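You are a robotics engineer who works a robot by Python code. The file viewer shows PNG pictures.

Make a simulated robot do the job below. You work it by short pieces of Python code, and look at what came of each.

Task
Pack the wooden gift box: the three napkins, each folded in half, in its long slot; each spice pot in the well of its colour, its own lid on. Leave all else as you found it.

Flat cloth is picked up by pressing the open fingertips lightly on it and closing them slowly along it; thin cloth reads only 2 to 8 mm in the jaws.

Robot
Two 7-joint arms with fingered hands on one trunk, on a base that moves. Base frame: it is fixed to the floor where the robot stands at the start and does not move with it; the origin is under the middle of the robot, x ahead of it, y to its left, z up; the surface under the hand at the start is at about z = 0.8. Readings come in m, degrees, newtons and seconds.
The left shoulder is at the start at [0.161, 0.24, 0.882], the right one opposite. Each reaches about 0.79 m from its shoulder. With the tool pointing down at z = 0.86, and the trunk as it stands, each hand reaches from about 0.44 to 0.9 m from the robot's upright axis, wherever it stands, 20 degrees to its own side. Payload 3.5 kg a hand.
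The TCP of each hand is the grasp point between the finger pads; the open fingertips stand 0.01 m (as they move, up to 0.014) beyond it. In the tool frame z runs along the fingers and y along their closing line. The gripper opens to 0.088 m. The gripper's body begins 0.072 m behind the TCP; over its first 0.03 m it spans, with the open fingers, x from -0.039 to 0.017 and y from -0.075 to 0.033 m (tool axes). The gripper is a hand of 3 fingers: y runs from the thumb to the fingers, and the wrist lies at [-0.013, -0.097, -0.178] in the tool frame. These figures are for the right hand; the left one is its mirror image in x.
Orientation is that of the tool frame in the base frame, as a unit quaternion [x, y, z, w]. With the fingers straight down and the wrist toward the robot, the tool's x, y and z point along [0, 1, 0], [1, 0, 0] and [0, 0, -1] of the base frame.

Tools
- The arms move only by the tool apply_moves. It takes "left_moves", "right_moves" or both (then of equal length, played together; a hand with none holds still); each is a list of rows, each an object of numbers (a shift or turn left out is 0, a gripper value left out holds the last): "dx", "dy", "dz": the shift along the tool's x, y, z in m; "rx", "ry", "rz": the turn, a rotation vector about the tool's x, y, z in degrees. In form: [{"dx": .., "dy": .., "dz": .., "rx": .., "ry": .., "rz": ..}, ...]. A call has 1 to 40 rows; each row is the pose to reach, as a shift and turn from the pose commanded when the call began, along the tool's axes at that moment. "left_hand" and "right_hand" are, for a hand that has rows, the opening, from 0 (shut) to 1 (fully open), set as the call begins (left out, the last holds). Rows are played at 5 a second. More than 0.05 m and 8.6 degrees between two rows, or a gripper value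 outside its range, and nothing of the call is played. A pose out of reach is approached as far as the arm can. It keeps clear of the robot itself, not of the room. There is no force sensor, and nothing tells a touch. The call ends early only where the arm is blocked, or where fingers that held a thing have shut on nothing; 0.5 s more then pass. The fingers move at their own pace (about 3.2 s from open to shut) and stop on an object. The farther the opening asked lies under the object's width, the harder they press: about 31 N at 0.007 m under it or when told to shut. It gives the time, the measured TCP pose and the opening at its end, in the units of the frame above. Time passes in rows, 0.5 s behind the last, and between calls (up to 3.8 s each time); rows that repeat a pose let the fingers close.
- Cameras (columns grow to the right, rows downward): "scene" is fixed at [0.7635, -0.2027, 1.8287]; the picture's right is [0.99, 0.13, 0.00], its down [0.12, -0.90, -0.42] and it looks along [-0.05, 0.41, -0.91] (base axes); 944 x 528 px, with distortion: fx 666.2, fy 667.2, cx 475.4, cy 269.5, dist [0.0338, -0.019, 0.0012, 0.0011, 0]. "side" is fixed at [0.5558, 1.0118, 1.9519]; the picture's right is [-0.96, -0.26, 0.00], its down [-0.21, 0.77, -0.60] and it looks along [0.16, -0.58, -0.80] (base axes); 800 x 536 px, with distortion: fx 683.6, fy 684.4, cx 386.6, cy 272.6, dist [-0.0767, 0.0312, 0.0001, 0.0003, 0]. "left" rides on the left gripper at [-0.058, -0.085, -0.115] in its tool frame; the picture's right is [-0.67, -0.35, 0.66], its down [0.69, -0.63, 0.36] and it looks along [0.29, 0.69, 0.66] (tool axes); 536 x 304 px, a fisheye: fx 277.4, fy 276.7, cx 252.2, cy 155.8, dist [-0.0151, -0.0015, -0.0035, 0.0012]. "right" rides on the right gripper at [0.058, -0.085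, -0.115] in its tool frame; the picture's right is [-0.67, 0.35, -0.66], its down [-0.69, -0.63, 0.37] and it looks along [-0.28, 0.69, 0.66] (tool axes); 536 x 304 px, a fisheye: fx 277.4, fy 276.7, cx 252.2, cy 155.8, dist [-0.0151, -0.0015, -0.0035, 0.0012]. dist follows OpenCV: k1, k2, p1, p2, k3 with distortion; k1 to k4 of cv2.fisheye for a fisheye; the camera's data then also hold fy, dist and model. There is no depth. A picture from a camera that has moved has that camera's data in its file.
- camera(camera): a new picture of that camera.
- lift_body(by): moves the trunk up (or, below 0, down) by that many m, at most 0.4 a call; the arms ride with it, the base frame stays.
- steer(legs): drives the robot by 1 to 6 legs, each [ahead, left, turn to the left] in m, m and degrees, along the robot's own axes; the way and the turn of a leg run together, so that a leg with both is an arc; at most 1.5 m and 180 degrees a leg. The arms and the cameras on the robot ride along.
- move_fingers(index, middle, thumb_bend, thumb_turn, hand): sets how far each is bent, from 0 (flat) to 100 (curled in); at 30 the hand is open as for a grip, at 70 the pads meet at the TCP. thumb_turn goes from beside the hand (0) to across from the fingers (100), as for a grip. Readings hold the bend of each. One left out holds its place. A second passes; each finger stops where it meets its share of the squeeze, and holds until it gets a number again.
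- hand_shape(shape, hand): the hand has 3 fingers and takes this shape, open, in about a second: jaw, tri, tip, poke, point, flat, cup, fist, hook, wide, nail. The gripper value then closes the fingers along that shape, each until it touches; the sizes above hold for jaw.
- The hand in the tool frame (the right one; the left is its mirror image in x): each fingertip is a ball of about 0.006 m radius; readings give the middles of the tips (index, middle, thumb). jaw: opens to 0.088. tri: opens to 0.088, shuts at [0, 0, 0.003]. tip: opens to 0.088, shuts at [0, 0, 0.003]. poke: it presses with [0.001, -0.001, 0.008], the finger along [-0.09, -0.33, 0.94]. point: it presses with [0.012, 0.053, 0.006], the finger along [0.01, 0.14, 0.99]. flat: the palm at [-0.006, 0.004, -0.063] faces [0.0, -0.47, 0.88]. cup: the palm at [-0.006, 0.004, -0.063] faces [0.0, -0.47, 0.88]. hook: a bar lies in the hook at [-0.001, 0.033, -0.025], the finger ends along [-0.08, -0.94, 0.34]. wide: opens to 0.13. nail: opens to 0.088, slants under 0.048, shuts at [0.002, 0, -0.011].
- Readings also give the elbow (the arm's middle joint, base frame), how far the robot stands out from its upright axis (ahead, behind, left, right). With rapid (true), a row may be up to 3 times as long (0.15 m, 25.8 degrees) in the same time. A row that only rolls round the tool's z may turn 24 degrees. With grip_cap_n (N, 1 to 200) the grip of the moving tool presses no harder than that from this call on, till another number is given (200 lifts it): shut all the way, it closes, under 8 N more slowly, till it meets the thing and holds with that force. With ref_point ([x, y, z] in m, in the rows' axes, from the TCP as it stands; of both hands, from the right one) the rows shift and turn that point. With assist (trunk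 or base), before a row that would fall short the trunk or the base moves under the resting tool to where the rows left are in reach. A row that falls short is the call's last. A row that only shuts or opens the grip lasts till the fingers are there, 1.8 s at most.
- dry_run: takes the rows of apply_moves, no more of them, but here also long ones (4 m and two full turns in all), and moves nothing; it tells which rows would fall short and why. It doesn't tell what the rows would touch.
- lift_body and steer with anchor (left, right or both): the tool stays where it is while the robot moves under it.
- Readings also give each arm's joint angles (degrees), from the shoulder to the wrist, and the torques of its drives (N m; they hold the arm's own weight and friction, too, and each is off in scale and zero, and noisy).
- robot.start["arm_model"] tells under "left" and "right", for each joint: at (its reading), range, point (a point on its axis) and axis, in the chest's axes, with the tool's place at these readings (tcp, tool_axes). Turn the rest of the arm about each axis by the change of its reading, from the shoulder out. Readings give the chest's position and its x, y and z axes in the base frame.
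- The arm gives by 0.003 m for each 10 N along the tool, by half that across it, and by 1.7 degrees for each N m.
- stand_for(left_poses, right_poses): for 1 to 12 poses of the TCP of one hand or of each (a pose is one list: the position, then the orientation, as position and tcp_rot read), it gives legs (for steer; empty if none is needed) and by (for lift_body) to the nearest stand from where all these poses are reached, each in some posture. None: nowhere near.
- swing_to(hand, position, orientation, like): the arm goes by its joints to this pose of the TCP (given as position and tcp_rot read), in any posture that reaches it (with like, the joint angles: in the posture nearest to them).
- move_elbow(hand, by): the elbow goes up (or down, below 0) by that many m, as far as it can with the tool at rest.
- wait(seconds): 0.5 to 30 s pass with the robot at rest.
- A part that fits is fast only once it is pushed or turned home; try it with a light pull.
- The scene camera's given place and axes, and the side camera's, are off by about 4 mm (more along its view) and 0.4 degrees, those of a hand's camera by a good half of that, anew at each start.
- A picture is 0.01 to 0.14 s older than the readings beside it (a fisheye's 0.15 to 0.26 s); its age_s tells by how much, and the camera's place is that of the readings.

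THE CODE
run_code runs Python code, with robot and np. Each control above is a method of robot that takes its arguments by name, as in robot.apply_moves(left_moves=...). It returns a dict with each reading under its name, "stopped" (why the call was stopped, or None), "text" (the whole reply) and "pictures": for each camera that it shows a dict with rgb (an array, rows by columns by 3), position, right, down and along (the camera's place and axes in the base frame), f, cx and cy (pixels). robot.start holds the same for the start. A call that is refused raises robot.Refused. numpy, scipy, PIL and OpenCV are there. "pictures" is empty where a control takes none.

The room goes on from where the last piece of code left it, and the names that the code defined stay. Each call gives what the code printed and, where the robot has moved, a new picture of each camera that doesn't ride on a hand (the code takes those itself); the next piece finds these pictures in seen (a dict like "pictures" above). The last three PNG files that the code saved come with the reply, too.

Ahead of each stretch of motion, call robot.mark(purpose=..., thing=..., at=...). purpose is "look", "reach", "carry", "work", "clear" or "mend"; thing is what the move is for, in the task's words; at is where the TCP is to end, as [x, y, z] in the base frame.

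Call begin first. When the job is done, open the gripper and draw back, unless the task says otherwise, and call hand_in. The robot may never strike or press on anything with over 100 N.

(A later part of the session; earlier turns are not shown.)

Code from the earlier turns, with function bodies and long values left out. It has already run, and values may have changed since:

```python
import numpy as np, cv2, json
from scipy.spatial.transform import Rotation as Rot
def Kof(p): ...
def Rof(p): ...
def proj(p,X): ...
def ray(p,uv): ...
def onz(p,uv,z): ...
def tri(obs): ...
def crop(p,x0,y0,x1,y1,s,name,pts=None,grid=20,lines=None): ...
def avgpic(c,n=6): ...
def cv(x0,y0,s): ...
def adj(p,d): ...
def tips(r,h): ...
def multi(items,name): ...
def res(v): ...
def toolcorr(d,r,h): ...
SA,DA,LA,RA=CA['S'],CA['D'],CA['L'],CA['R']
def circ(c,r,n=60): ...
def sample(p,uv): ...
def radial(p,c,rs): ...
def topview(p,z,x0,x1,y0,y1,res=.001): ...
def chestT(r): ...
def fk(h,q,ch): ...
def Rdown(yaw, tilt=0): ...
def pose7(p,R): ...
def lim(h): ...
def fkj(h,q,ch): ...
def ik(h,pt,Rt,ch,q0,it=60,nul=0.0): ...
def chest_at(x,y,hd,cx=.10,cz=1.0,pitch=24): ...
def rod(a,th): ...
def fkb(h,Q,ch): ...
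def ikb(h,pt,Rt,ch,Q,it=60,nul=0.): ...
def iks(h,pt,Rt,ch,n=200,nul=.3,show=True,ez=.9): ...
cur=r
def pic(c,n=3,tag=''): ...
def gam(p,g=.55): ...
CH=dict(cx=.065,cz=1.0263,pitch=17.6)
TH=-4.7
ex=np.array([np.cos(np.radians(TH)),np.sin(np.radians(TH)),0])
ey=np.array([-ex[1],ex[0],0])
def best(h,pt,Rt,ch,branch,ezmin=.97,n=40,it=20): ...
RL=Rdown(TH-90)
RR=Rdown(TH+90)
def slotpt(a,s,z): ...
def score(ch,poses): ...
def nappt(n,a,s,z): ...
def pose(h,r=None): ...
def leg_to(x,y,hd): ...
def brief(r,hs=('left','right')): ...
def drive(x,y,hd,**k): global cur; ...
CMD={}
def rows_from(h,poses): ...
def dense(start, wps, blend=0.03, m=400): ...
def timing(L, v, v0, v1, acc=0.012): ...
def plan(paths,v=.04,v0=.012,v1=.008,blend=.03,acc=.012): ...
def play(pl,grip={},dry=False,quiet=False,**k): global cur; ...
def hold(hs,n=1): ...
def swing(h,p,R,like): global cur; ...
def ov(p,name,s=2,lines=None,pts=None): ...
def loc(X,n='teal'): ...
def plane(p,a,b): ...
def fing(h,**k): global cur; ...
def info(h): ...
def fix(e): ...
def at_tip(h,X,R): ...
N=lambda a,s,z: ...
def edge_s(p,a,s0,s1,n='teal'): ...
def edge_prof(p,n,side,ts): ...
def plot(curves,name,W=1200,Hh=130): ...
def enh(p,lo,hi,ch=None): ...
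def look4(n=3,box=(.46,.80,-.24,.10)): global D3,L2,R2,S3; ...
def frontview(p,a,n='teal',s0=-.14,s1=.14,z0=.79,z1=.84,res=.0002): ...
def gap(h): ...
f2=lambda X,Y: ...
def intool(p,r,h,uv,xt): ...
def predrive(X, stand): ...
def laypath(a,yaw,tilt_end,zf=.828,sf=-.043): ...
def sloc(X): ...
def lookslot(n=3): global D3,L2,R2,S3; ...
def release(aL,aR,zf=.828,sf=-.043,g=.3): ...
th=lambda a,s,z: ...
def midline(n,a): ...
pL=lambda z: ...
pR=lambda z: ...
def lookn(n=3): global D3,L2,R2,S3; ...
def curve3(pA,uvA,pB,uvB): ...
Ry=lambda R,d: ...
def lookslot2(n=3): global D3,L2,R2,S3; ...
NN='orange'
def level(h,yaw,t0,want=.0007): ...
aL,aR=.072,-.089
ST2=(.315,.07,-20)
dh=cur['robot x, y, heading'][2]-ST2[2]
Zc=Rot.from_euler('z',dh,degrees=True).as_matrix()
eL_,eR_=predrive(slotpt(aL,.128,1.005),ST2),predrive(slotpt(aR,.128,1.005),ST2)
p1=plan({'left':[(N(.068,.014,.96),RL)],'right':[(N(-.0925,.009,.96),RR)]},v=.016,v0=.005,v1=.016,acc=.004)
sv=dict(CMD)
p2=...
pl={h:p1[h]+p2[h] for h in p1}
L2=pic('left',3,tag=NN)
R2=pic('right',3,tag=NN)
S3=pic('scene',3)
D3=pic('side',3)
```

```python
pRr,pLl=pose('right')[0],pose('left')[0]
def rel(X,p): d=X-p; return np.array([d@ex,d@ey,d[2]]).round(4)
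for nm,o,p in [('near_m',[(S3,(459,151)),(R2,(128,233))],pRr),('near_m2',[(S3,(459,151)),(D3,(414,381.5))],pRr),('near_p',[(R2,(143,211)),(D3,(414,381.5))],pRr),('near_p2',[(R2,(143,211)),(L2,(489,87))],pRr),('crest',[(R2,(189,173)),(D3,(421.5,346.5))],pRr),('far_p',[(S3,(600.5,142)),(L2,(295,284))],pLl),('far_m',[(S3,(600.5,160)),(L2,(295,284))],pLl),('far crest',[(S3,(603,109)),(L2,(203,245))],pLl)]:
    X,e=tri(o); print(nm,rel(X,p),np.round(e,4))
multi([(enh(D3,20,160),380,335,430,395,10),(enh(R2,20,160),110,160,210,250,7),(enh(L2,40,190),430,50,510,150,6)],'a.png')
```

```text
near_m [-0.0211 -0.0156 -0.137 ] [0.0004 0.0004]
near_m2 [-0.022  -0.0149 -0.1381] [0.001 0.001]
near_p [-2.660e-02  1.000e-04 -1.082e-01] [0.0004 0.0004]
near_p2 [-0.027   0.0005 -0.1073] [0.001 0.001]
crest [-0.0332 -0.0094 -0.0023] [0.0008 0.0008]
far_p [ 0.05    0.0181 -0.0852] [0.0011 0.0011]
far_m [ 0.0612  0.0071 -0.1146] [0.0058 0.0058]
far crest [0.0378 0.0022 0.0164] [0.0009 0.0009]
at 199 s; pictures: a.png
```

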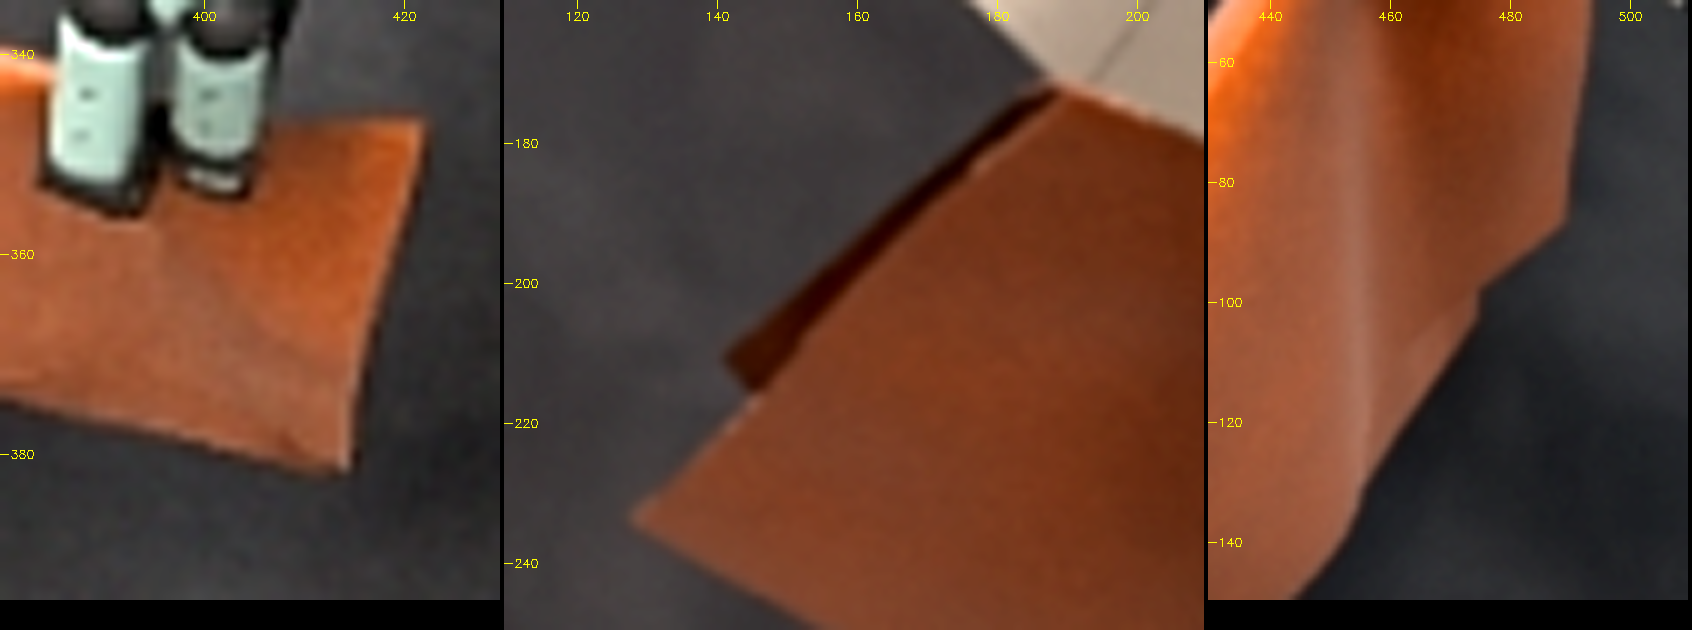

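```python
drive(*ST2); print(gap('left'),gap('right'), sloc(pose('left')[0]), sloc(pose('right')[0]))
WP=[(.122,.972),(.085,.956),(.048,.941),(.016,.932)]
pl=plan({'left':[(slotpt(aL,s,z-.02),RL) for s,z in WP],'right':[(slotpt(aR+.001,s+.004,z),Rdown(TH+90,10)) for s,z in WP]},v=.014,v0=.008,v1=.005,acc=.004,blend=.015)
play(pl); print(gap('left'),gap('right'))
lookslot2()
```

```text
t 202.7 stopped None base [0.313, 0.0718, -20.0] chest [0.3737, 0.0484, 1.0277]
  left [ 0.9991 -0.0036  1.0041] yaw -94.6 z [ 0.     0.002 -1.   ] open 0.0 bend [66.0, 69.0, 73.0, 100.0] q [102.2, 48.6, -42.8, 53.7, 136.9, -109.8, -8.2] elb [0.808, 0.256, 1.068]
  right [0.8392 0.0103 1.0043] yaw 85.2 z [-0.002  0.004 -1.   ] open 0.0 bend [67.0, 67.0, 72.0, 100.0] q [131.2, 30.3, -88.4, 67.2, -57.1, 75.4, 110.8] elb [0.612, -0.263, 1.169]
[13.2 16.8] [12.9 15.8] [[0.0703 0.1221 1.0041]] [[-0.0902  0.1228  1.0043]]
t 206.8 stopped None base [0.3129, 0.072, -20.0] chest [0.3731, 0.0481, 1.0278]
  left [ 0.9913 -0.1091  0.9124] yaw -94.6 z [ 0.002  0.002 -1.   ] open 0.0 bend [66.0, 69.0, 73.0, 100.0] q [99.4, 32.3, -44.1, 44.5, 121.5, -95.2, -16.1] elb [0.802, 0.179, 1.027]
  right [ 0.8319 -0.0923  0.9324] yaw 85.2 z [ 0.017  0.175 -0.984] open 0.0 bend [67.0, 67.0, 72.0, 100.0] q [114.5, 47.3, -84.8, 80.9, -54.3, 67.7, 100.0] elb [0.583, -0.367, 1.106]
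[13.2 16.8] [12.8 17.4]
at 207 s; pictures: scene, side, a.png, b.png, c.png
```

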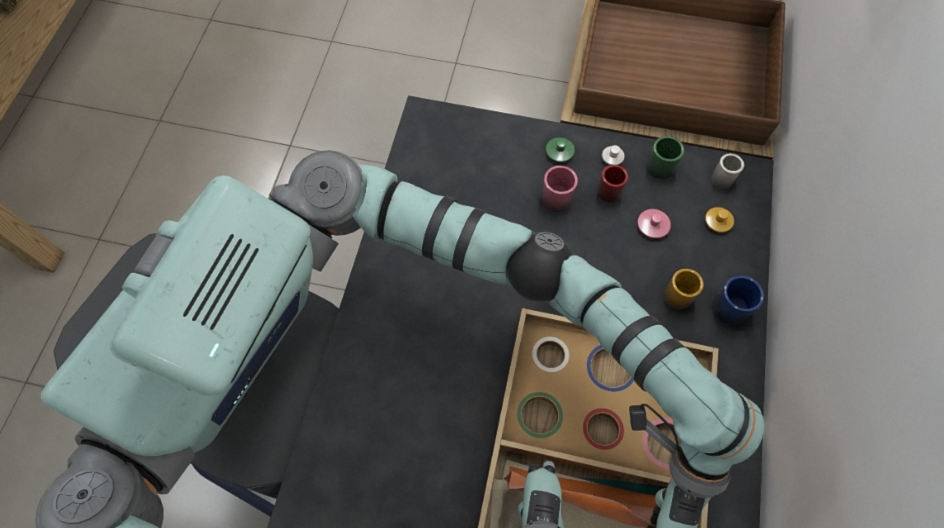

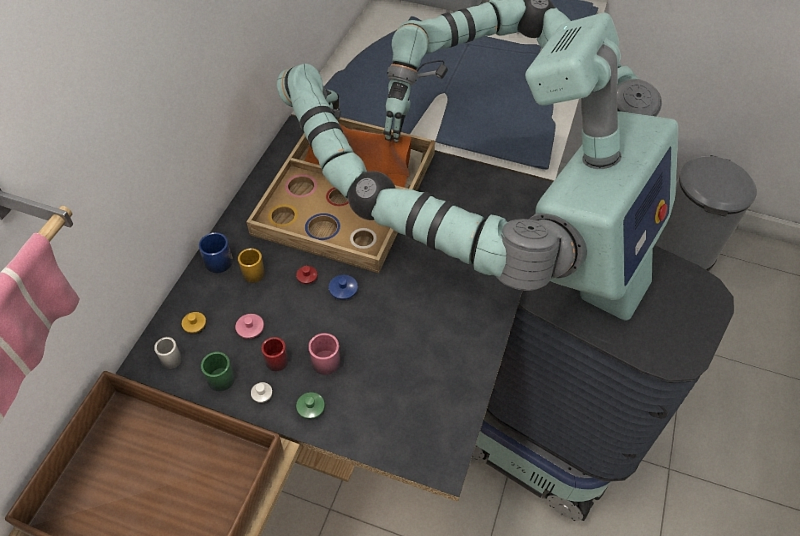

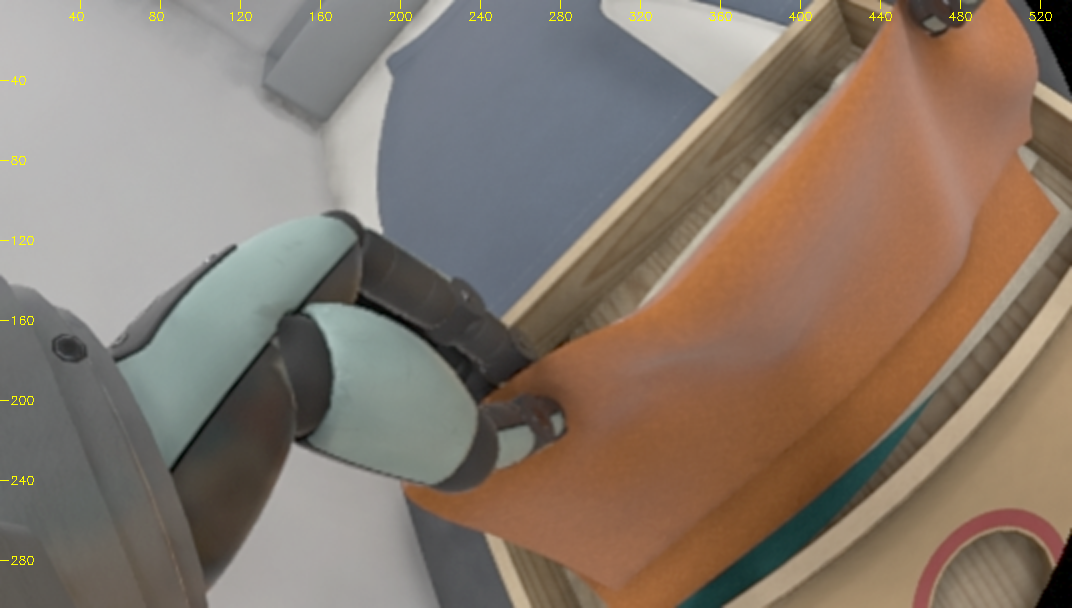

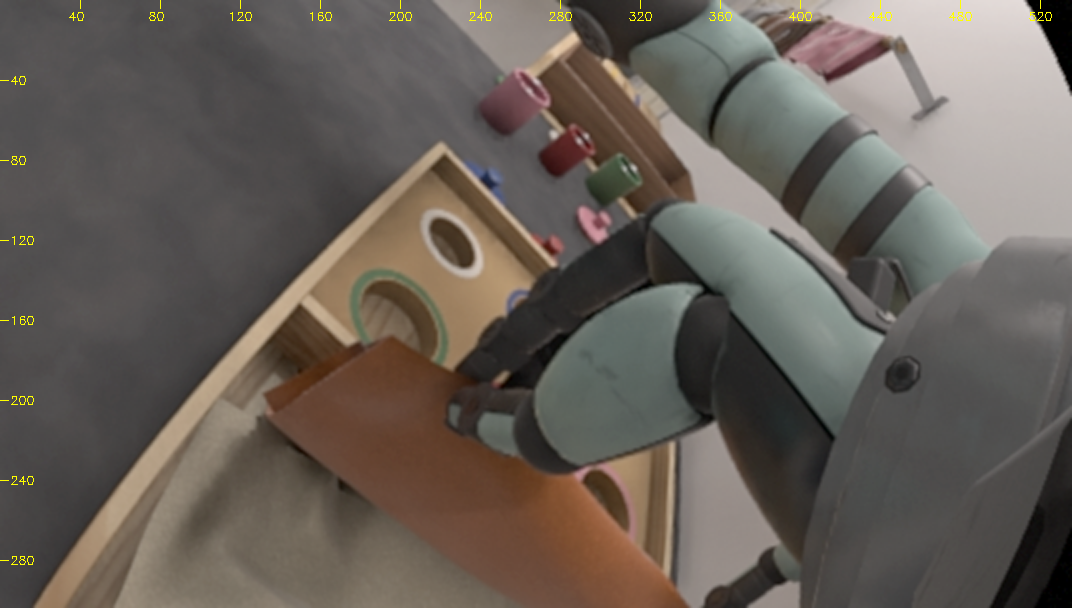

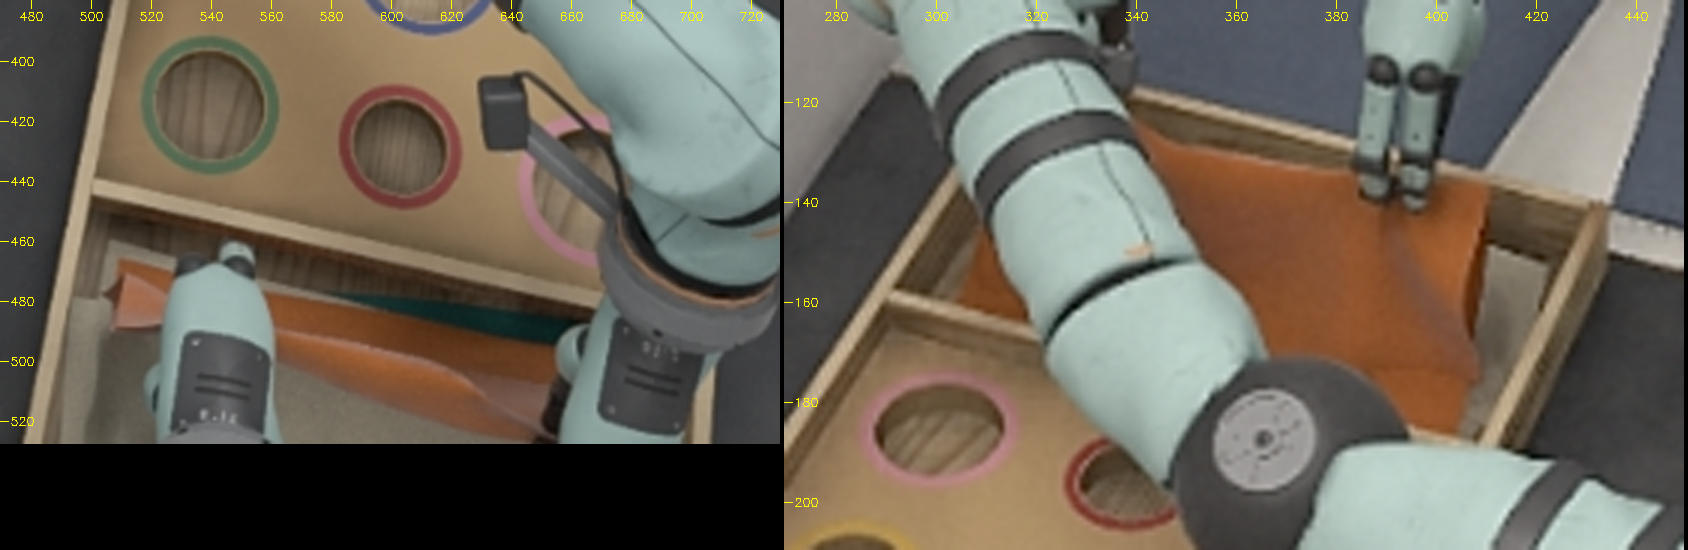

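```python
print('bottom',sloc(onz(S3,[(509,465.5),(570,478),(610,486),(655,496)],.816)),sloc(onz(L2,[(529,105),(480,175),(420,238),(340,303)],.816)))
for o in ([(S3,(504.5,477)),(L2,(515,68))],[(R2,(133,196)),(L2,(515,68))],[(D3,(408,176)),(L2,(515,68))]):
    X,e=tri(o); print(sloc(X),np.round(e,4))
for z in (.818,.825,.832): print(z,sloc(onz(L2,[(515,68),(483,128),(440,182),(380,232),(310,294)],z))[:,:2].tolist())
```

```text
bottom [[-0.1253  0.0591  0.816 ]
 [-0.0356  0.0609  0.816 ]
 [ 0.0224  0.0625  0.816 ]
 [ 0.0869  0.0628  0.816 ]] [[-0.1223  0.0609  0.816 ]
 [-0.0458  0.0632  0.816 ]
 [ 0.0199  0.0649  0.816 ]
 [ 0.1001  0.0683  0.816 ]]
[[-0.129   0.039   0.8385]] [0. 0.]
[[-0.1307  0.0378  0.8356]] [0.0004 0.0004]
[[-0.1286  0.0393  0.8388]] [0.0002 0.0002]
0.818 [[-0.1441, 0.0323], [-0.0755, 0.0406], [-0.0186, 0.0437], [0.0415, 0.0404], [0.119, 0.0476]]
0.825 [[-0.139, 0.0346], [-0.0726, 0.0427], [-0.0176, 0.0456], [0.0406, 0.0424], [0.1155, 0.0493]]
0.832 [[-0.1338, 0.0369], [-0.0697, 0.0447], [-0.0166, 0.0475], [0.0396, 0.0444], [0.1119, 0.0511]]
at 207 s; pictures: none, as the robot has not moved
```

```python
pl=plan({'left':[(slotpt(aL,s,z),Rdown(TH-90,t)) for s,z,t in [(.030,.903,0),(.027,.885,-4),(.009,.859,-10),(-.010,.838,-15)]],
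         'right':[(slotpt(aR+.001,s,z),Rdown(TH+90,t)) for s,z,t in [(.039,.921,12),(.034,.901,12),(.003,.866,10),(-.033,.837,8)]]},v=.011,v0=.007,v1=.005,acc=.004,blend=.008)
play(pl); print(gap('left'),gap('right'))
lookslot2()
```

```text
t 211.3 stopped None base [0.3129, 0.072, -20.0] chest [0.3725, 0.0478, 1.0288]
  left [ 0.9918 -0.1278  0.8478] yaw -94.8 z [ 0.019  0.216 -0.976] open 0.0 bend [66.0, 69.0, 73.0, 100.0] q [108.7, 13.8, -55.3, 8.3, 121.3, -94.8, -31.3] elb [0.758, 0.078, 1.045]
  right [ 0.8285 -0.1361  0.8443] yaw 85.4 z [ 0.018  0.151 -0.988] open 0.0 bend [67.0, 68.0, 72.0, 100.0] q [105.1, 49.1, -87.1, 81.2, -56.1, 64.3, 92.3] elb [0.575, -0.388, 1.062]
[13.2 16.8] [12.7 16.9]
at 211 s; pictures: scene, side, a.png, b.png, c.png
```

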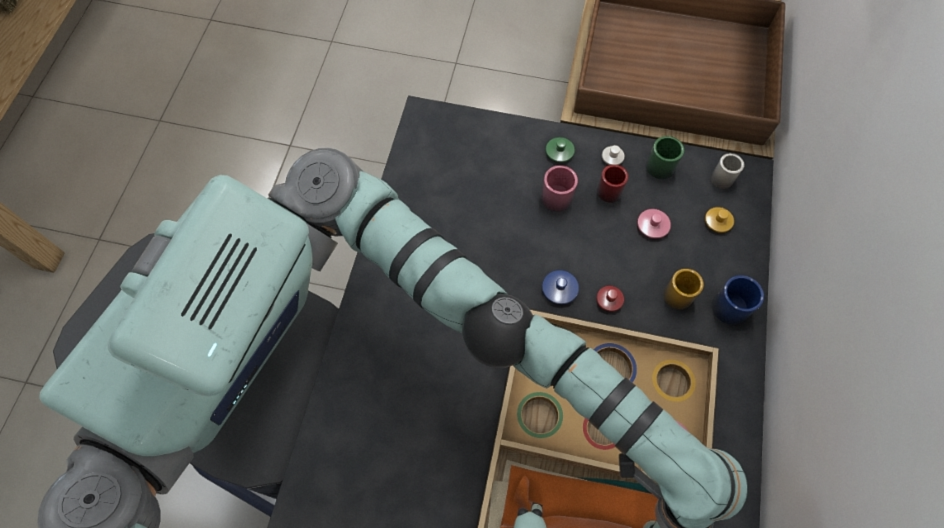

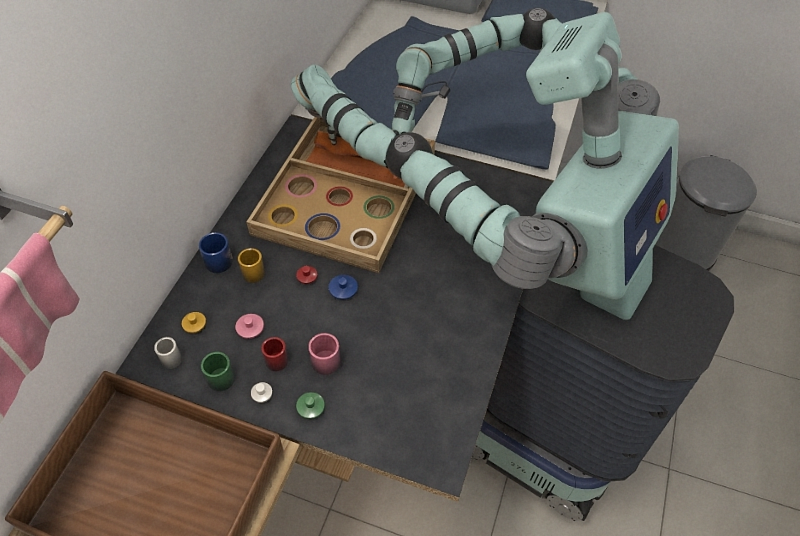

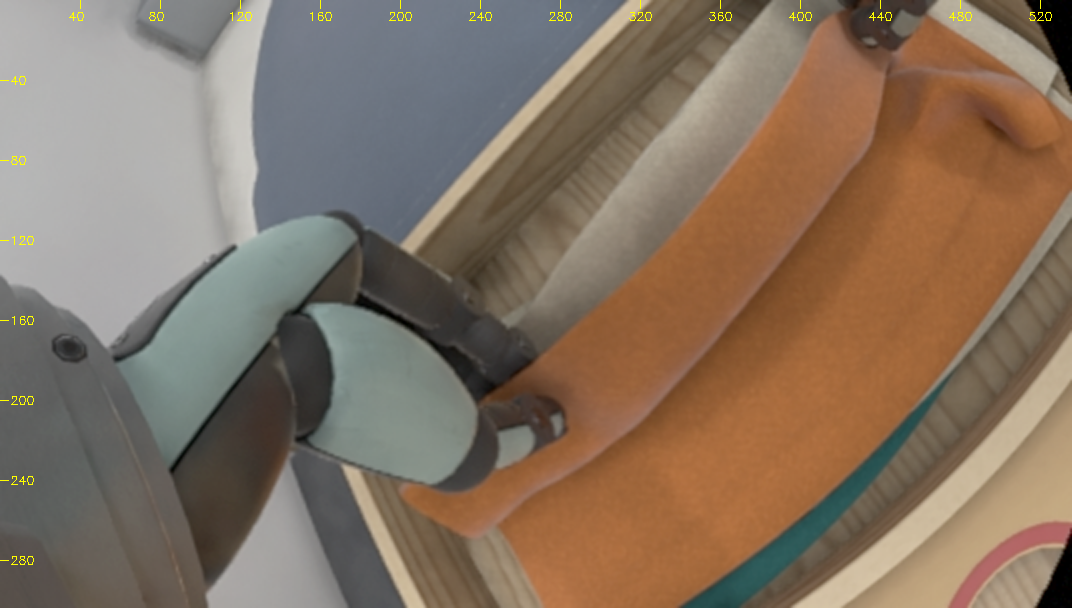

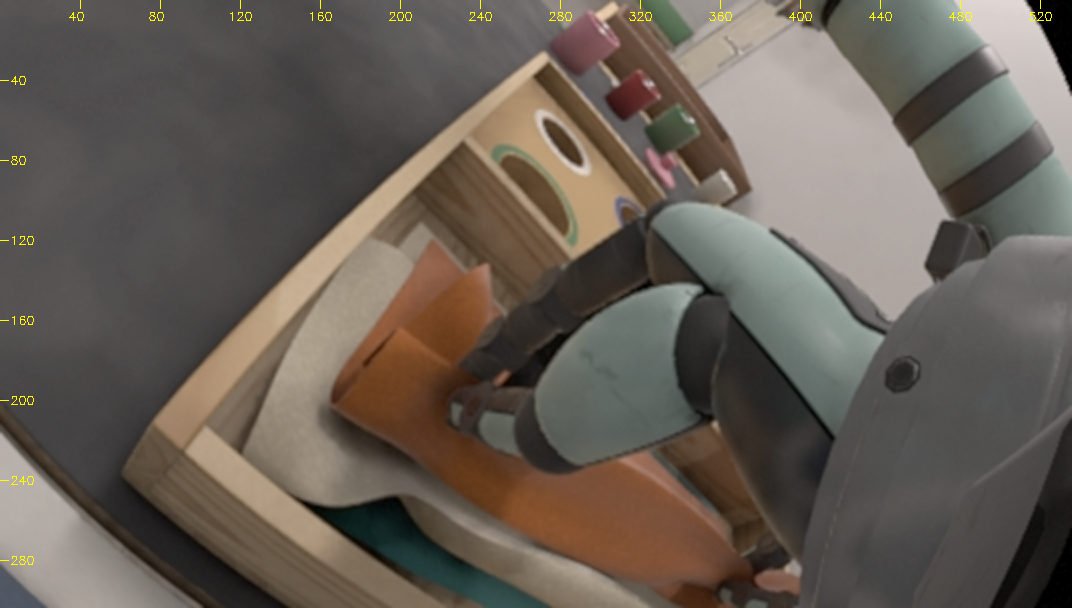

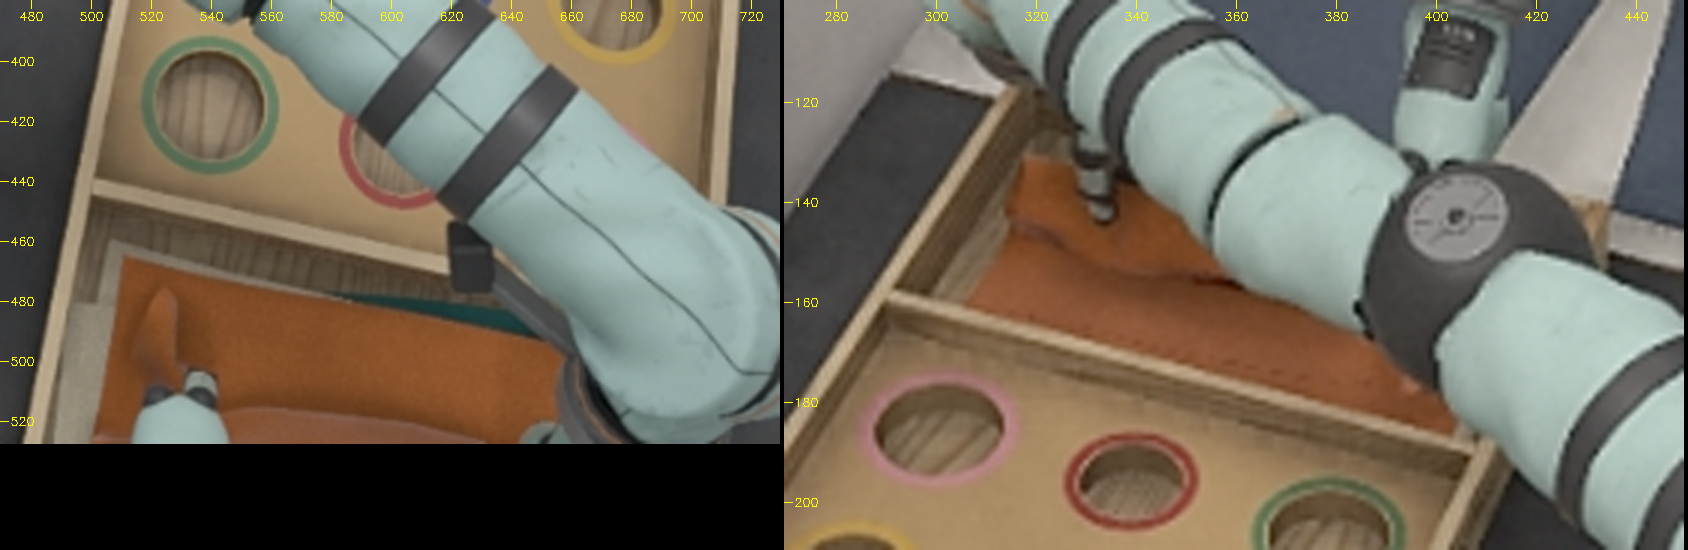

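```python
print(cur['text'][:600])
multi([(enh(S3,20,160),495,455,585,528,8),(enh(L2,50,210),420,0,536,130,6)],'a.png')
multi([(enh(R2,20,200),150,100,300,250,6),(enh(D3,20,170),300,125,410,190,7)],'b.png')
print(sloc(pose('left')[0]),sloc(pose('right')[0]))
X,e=tri([(S3,(524,475.5)),(L2,(529,68))]); print(sloc(X),e)
X,e=tri([(S3,(524,475.5)),(R2,(243,132))]); print(sloc(X),e)
```

```text
clock: 211.3
left_position: [0.9918, -0.1278, 0.8478]
left_tcp_rot: [0.993, -0.042, 0.005, -0.109]
left_opening: 0.0
left_shape: fingers
left_bend: [66.0, 69.0, 73.0, 100.0]
left_fingertips: [[-0.0064, 0.0085, 0.0045], [0.0098, 0.0069, 0.0031], [-0.003, -0.0039, 0.0017]]
left_joint angles: [108.7, 13.8, -55.3, 8.3, 121.3, -94.8, -31.3]
left_joint torques: [18.22, 4.29, 1.05, 1.42, 0.39, 0.17, -0.03]
left_elbow: [0.758, 0.078, 1.045]
left hand out of reach, approached as far as the arm can: row 12 (row 12: the arm is stretched; short by 0.005 m and 1.0 degrees)
right_position: [0.8285, -0.1361,
[[ 0.0732 -0.0023  0.8478]] [[-0.0888 -0.024   0.8443]]
[[-0.1018  0.0484  0.8276]] [5.0253853444296e-05, 5.025385344430647e-05]
[[-0.1024  0.0482  0.8298]] [0.00045776355564598016, 0.0004577635556462789]
at 211 s; pictures: a.png, b.png
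```

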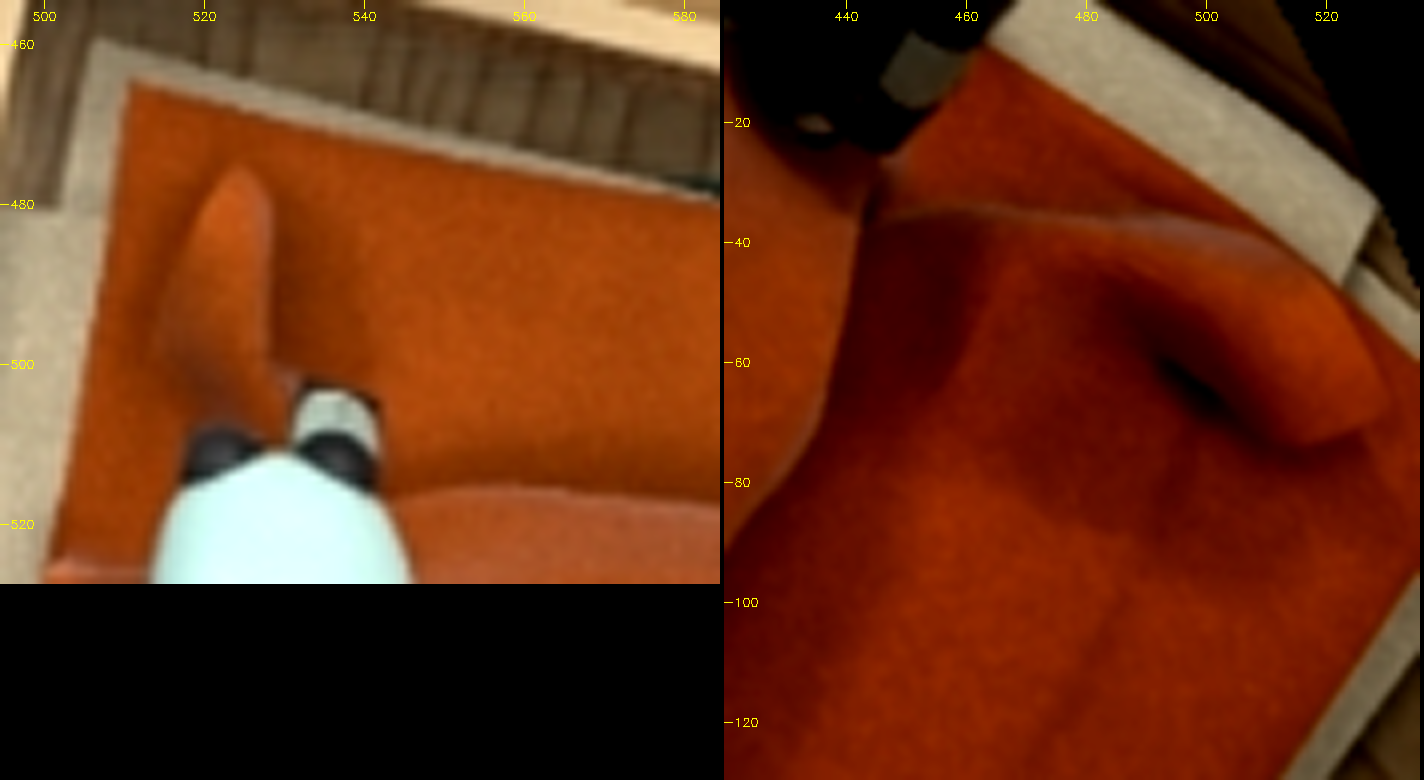

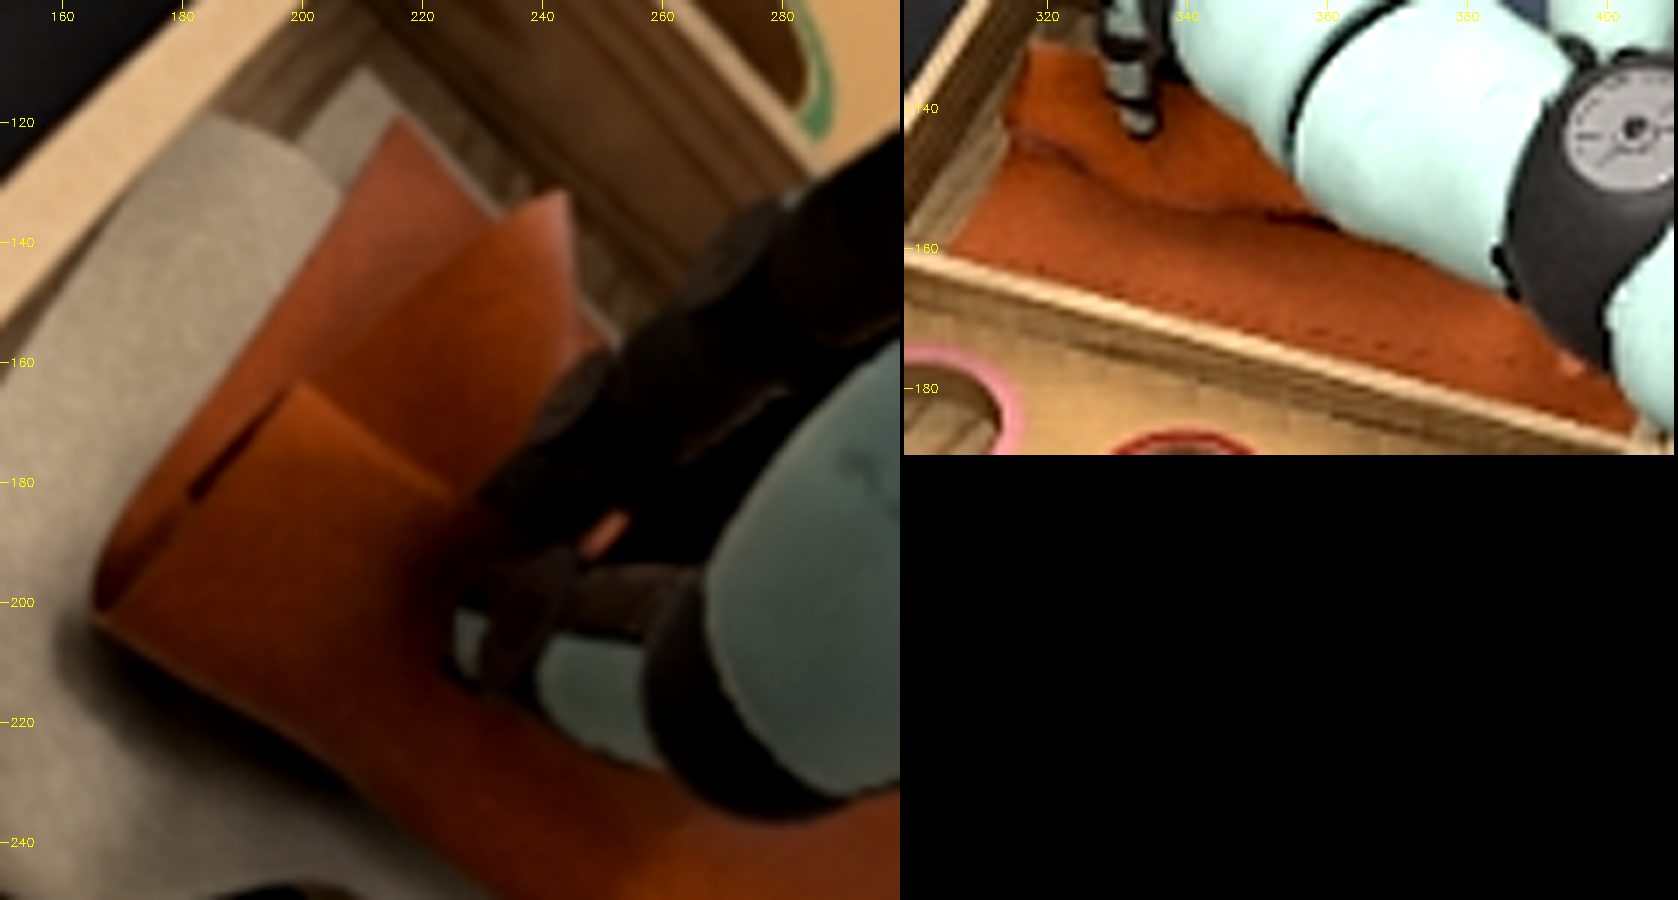

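```python
CMD.clear()
lookslot2()
info('left'); info('right')
```

```text
left t 211.3 None [0.9918, -0.1278, 0.8478] open 0.0 [66.0, 69.0, 73.0, 100.0] tips [[0.3666, -0.5678, 0.8416], [0.3828, -0.5666, 0.8433], [0.37, -0.5563, 0.847]] tq [18.22, 4.29, 1.05, 1.42]
right t 211.3 None [0.8285, -0.1361, 0.8443] open 0.0 [67.0, 68.0, 72.0, 100.0] tips [[0.2059, -0.5737, 0.8416], [0.2204, -0.5733, 0.8414], [0.2092, -0.5858, 0.8433]] tq [13.72, 5.54, 8.04, -1.37]
at 211 s; pictures: a.png, b.png, c.png
```

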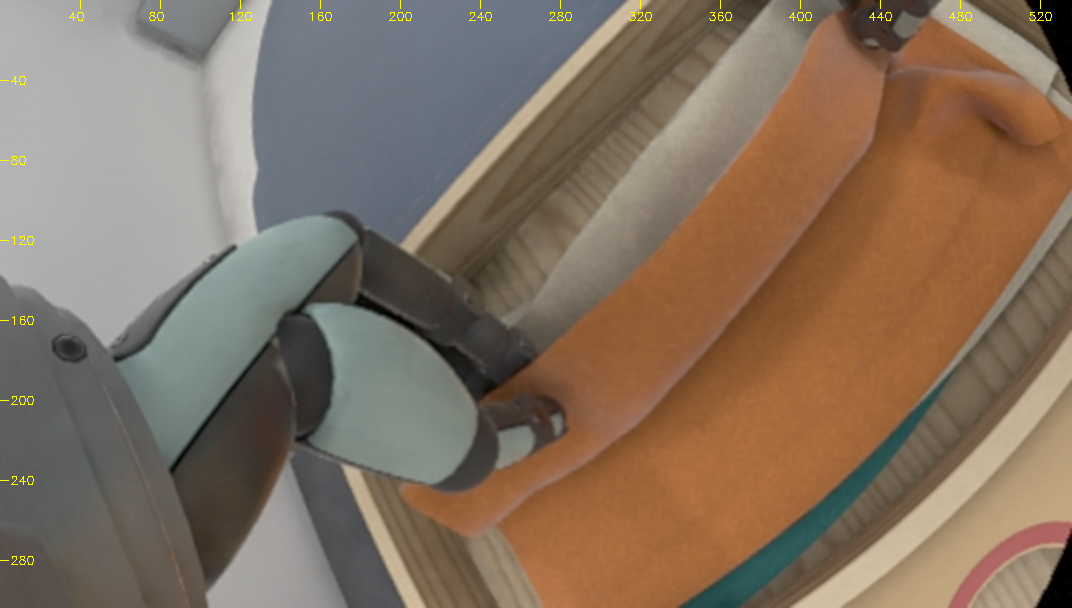

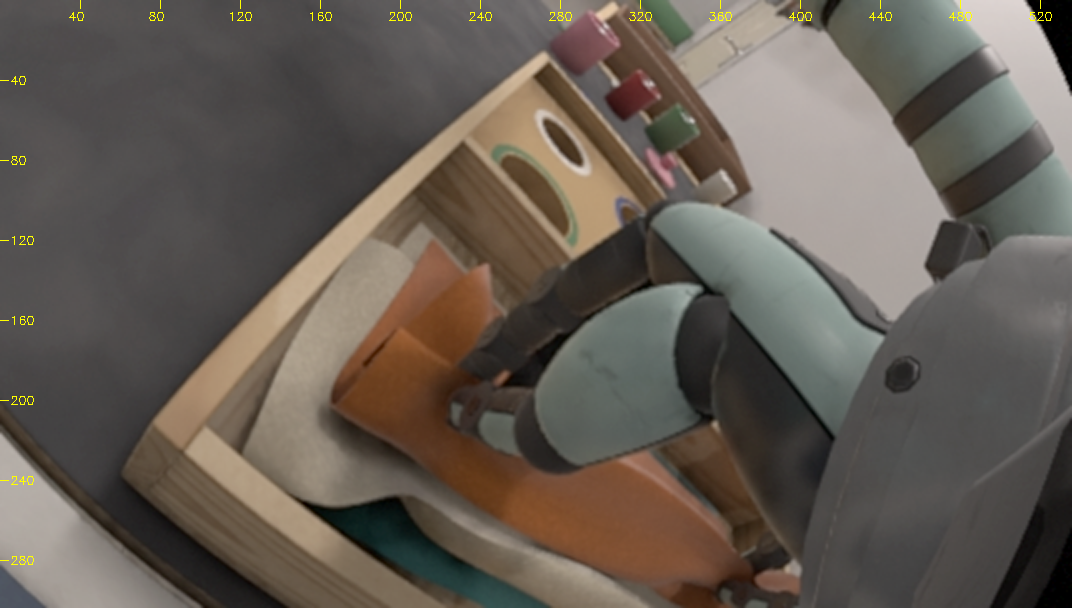

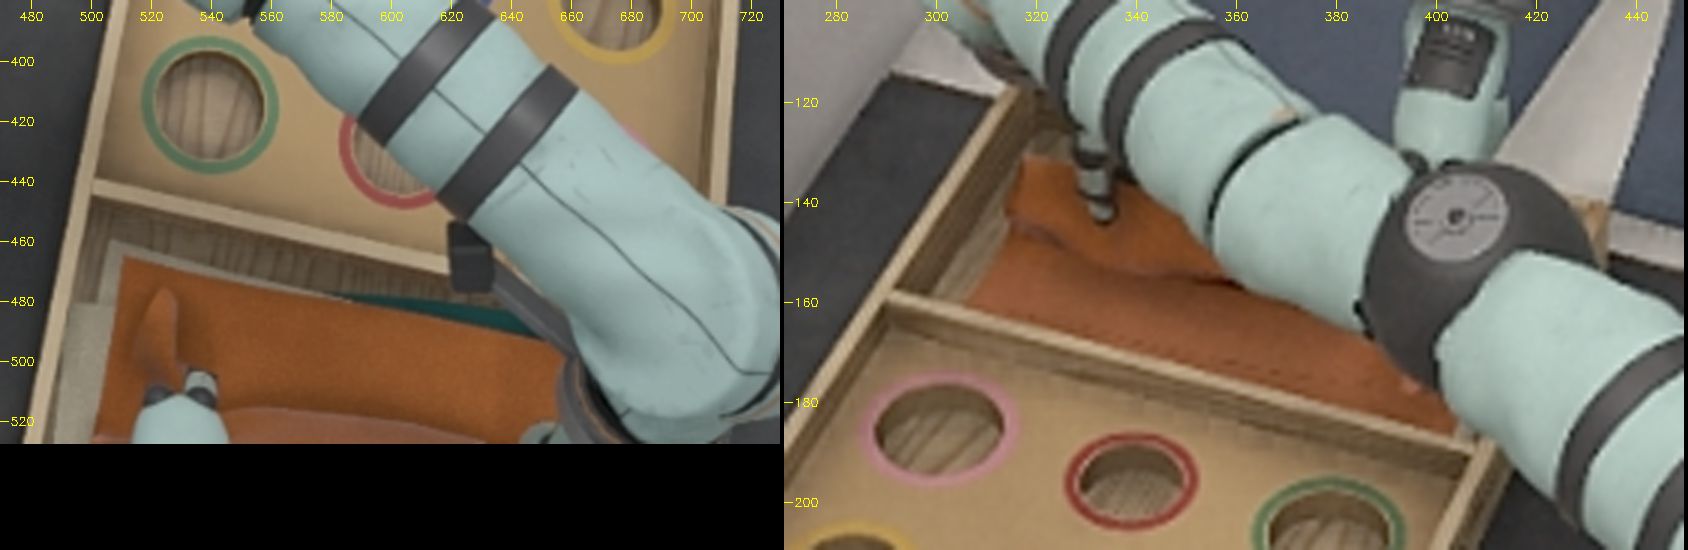

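```python
L2=pic('left',6,tag='slot');R2=pic('right',6,tag='slot');S3=pic('scene',8);D3=pic('side',8)
multi([(gam(L2,.8),410,0,536,110,7),(gam(R2,.8),150,100,280,230,6)],'a.png')
multi([(gam(S3,.8),490,450,610,528,9),(gam(D3,.8),305,125,415,195,8)],'b.png')
```

```text
at 211 s; pictures: a.png, b.png
```

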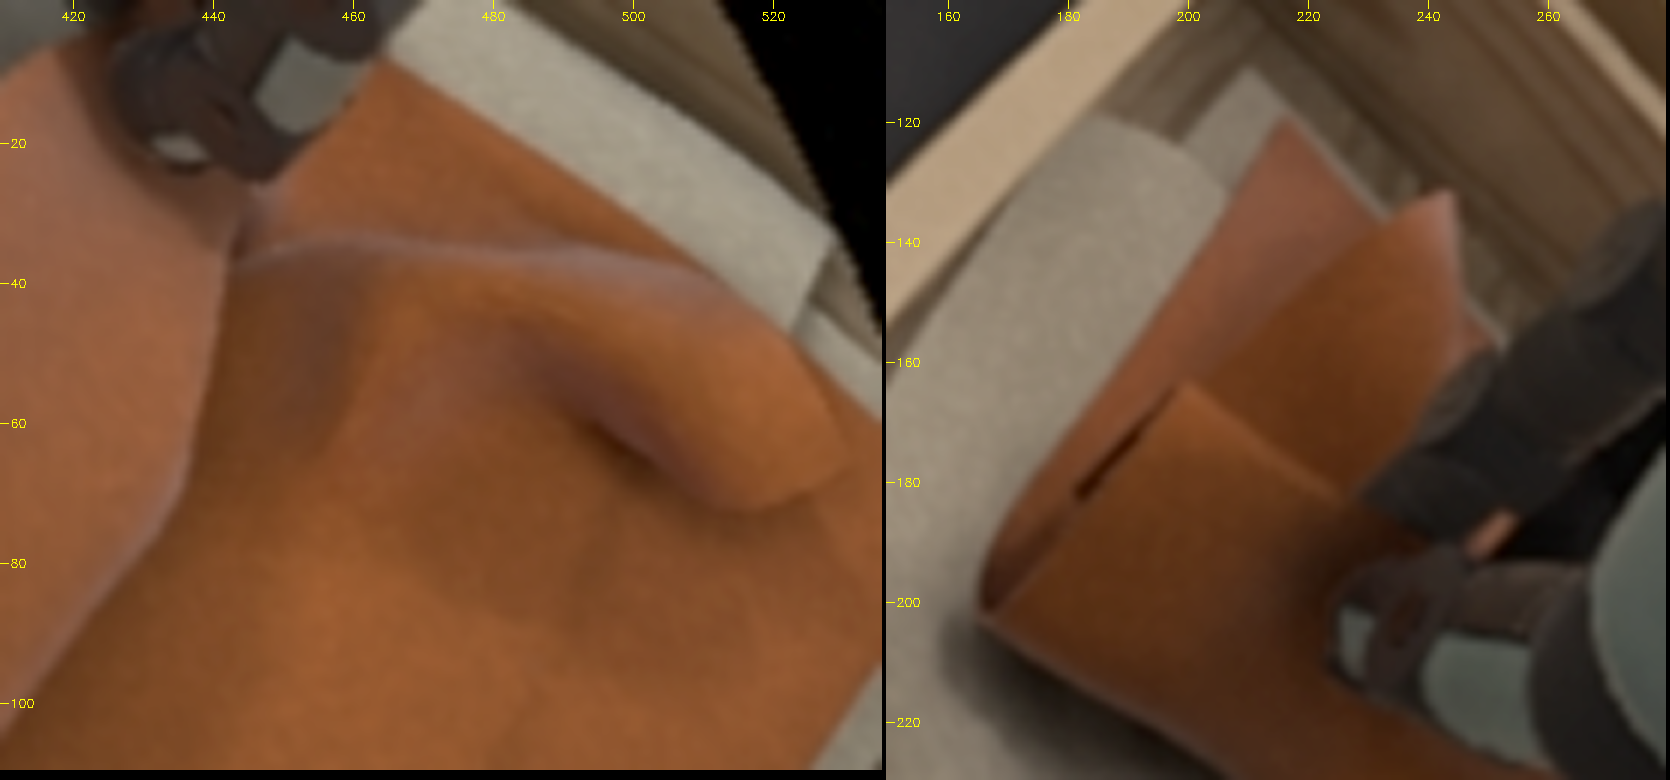

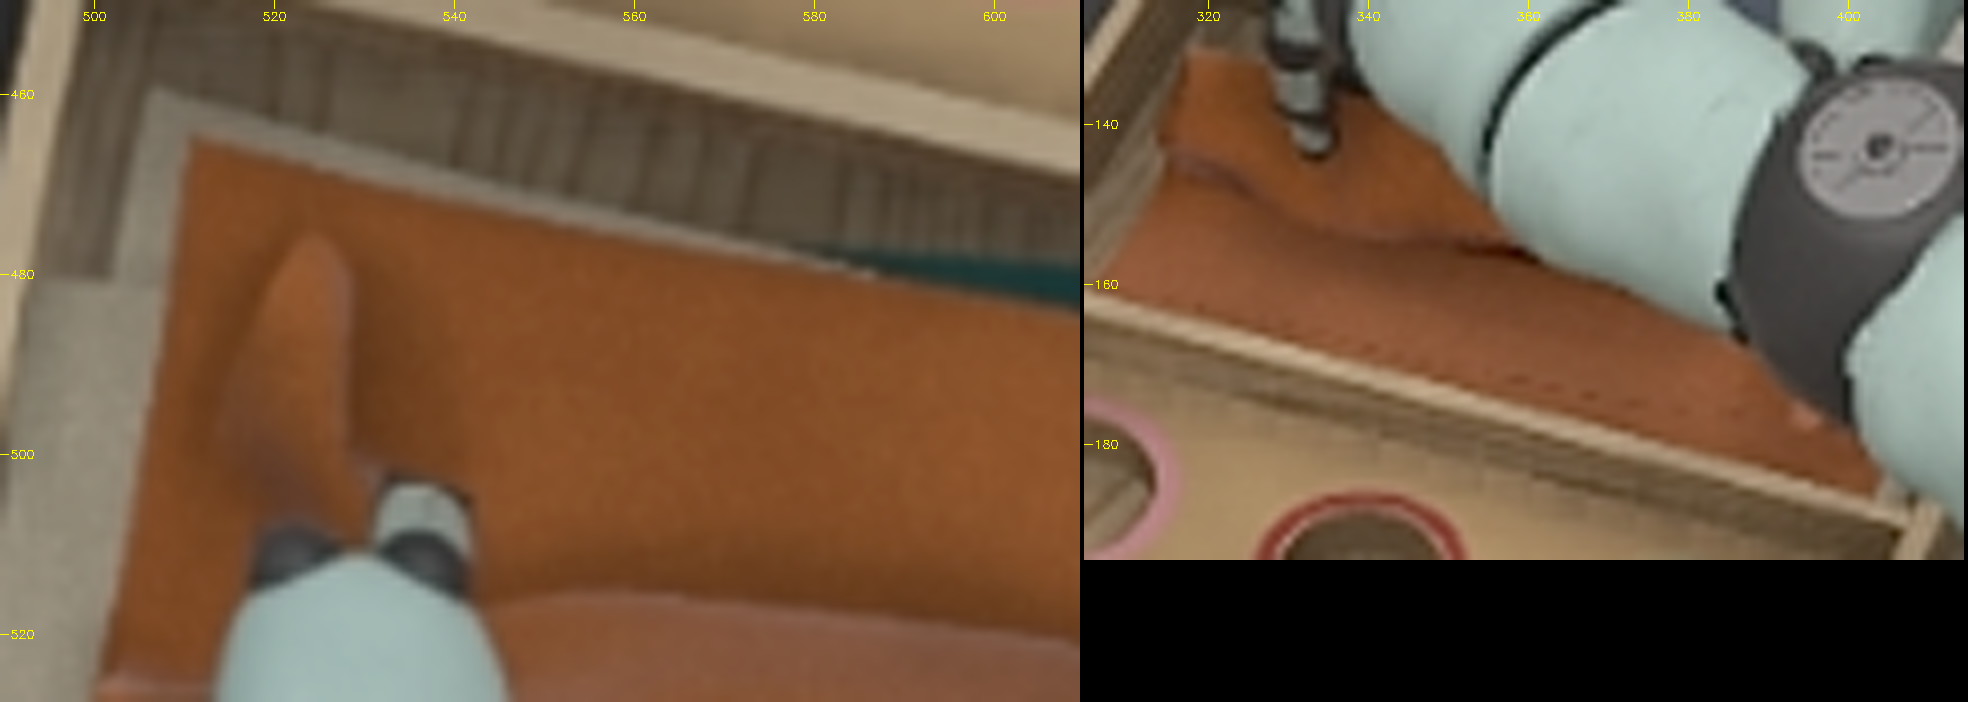

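```python
pL,RLc=pose('left'); pR,RRc=pose('right')
print(sloc(pL),sloc(pR),np.linalg.norm(pL-pR))
print(Rot.from_matrix(RL.T@RLc).as_rotvec(degrees=True),Rot.from_matrix(RR.T@RRc).as_rotvec(degrees=True))
print(cur['left_joint angles'] if 'left_joint angles' in cur else [k for k in cur])
tL=slotpt(.070,.000,.856); tR=slotpt(-.089,-.010,.886); print(np.linalg.norm(tL-tR))
pl=plan({'left':[(tL,Rdown(TH-90,-3))],'right':[(tR,Ry(Rdown(TH+90,8),14))]},v=.008,v0=.004,v1=.004,acc=.003)
play(pl,dry=True)
```

```text
[[ 0.0732 -0.0023  0.8478]] [[-0.0888 -0.024   0.8443]] 0.1635482497613472
[12.53018464  0.06044844  0.14331183] [-8.74081098 -0.33028634 -0.10020608]
[108.7, 13.8, -55.3, 8.3, 121.3, -94.8, -31.3]
0.1621141573089778
12 rows; every row is in reach
left fingertips at the last pose, as now bent (base frame): [[0.98, -0.13, 0.852], [0.996, -0.131, 0.853], [0.984, -0.12, 0.855]]
right fingertips at the last pose, as now bent (base frame): [[0.825, -0.113, 0.884], [0.838, -0.114, 0.881], [0.828, -0.124, 0.885]]
at 211 s; pictures: scene, side
```

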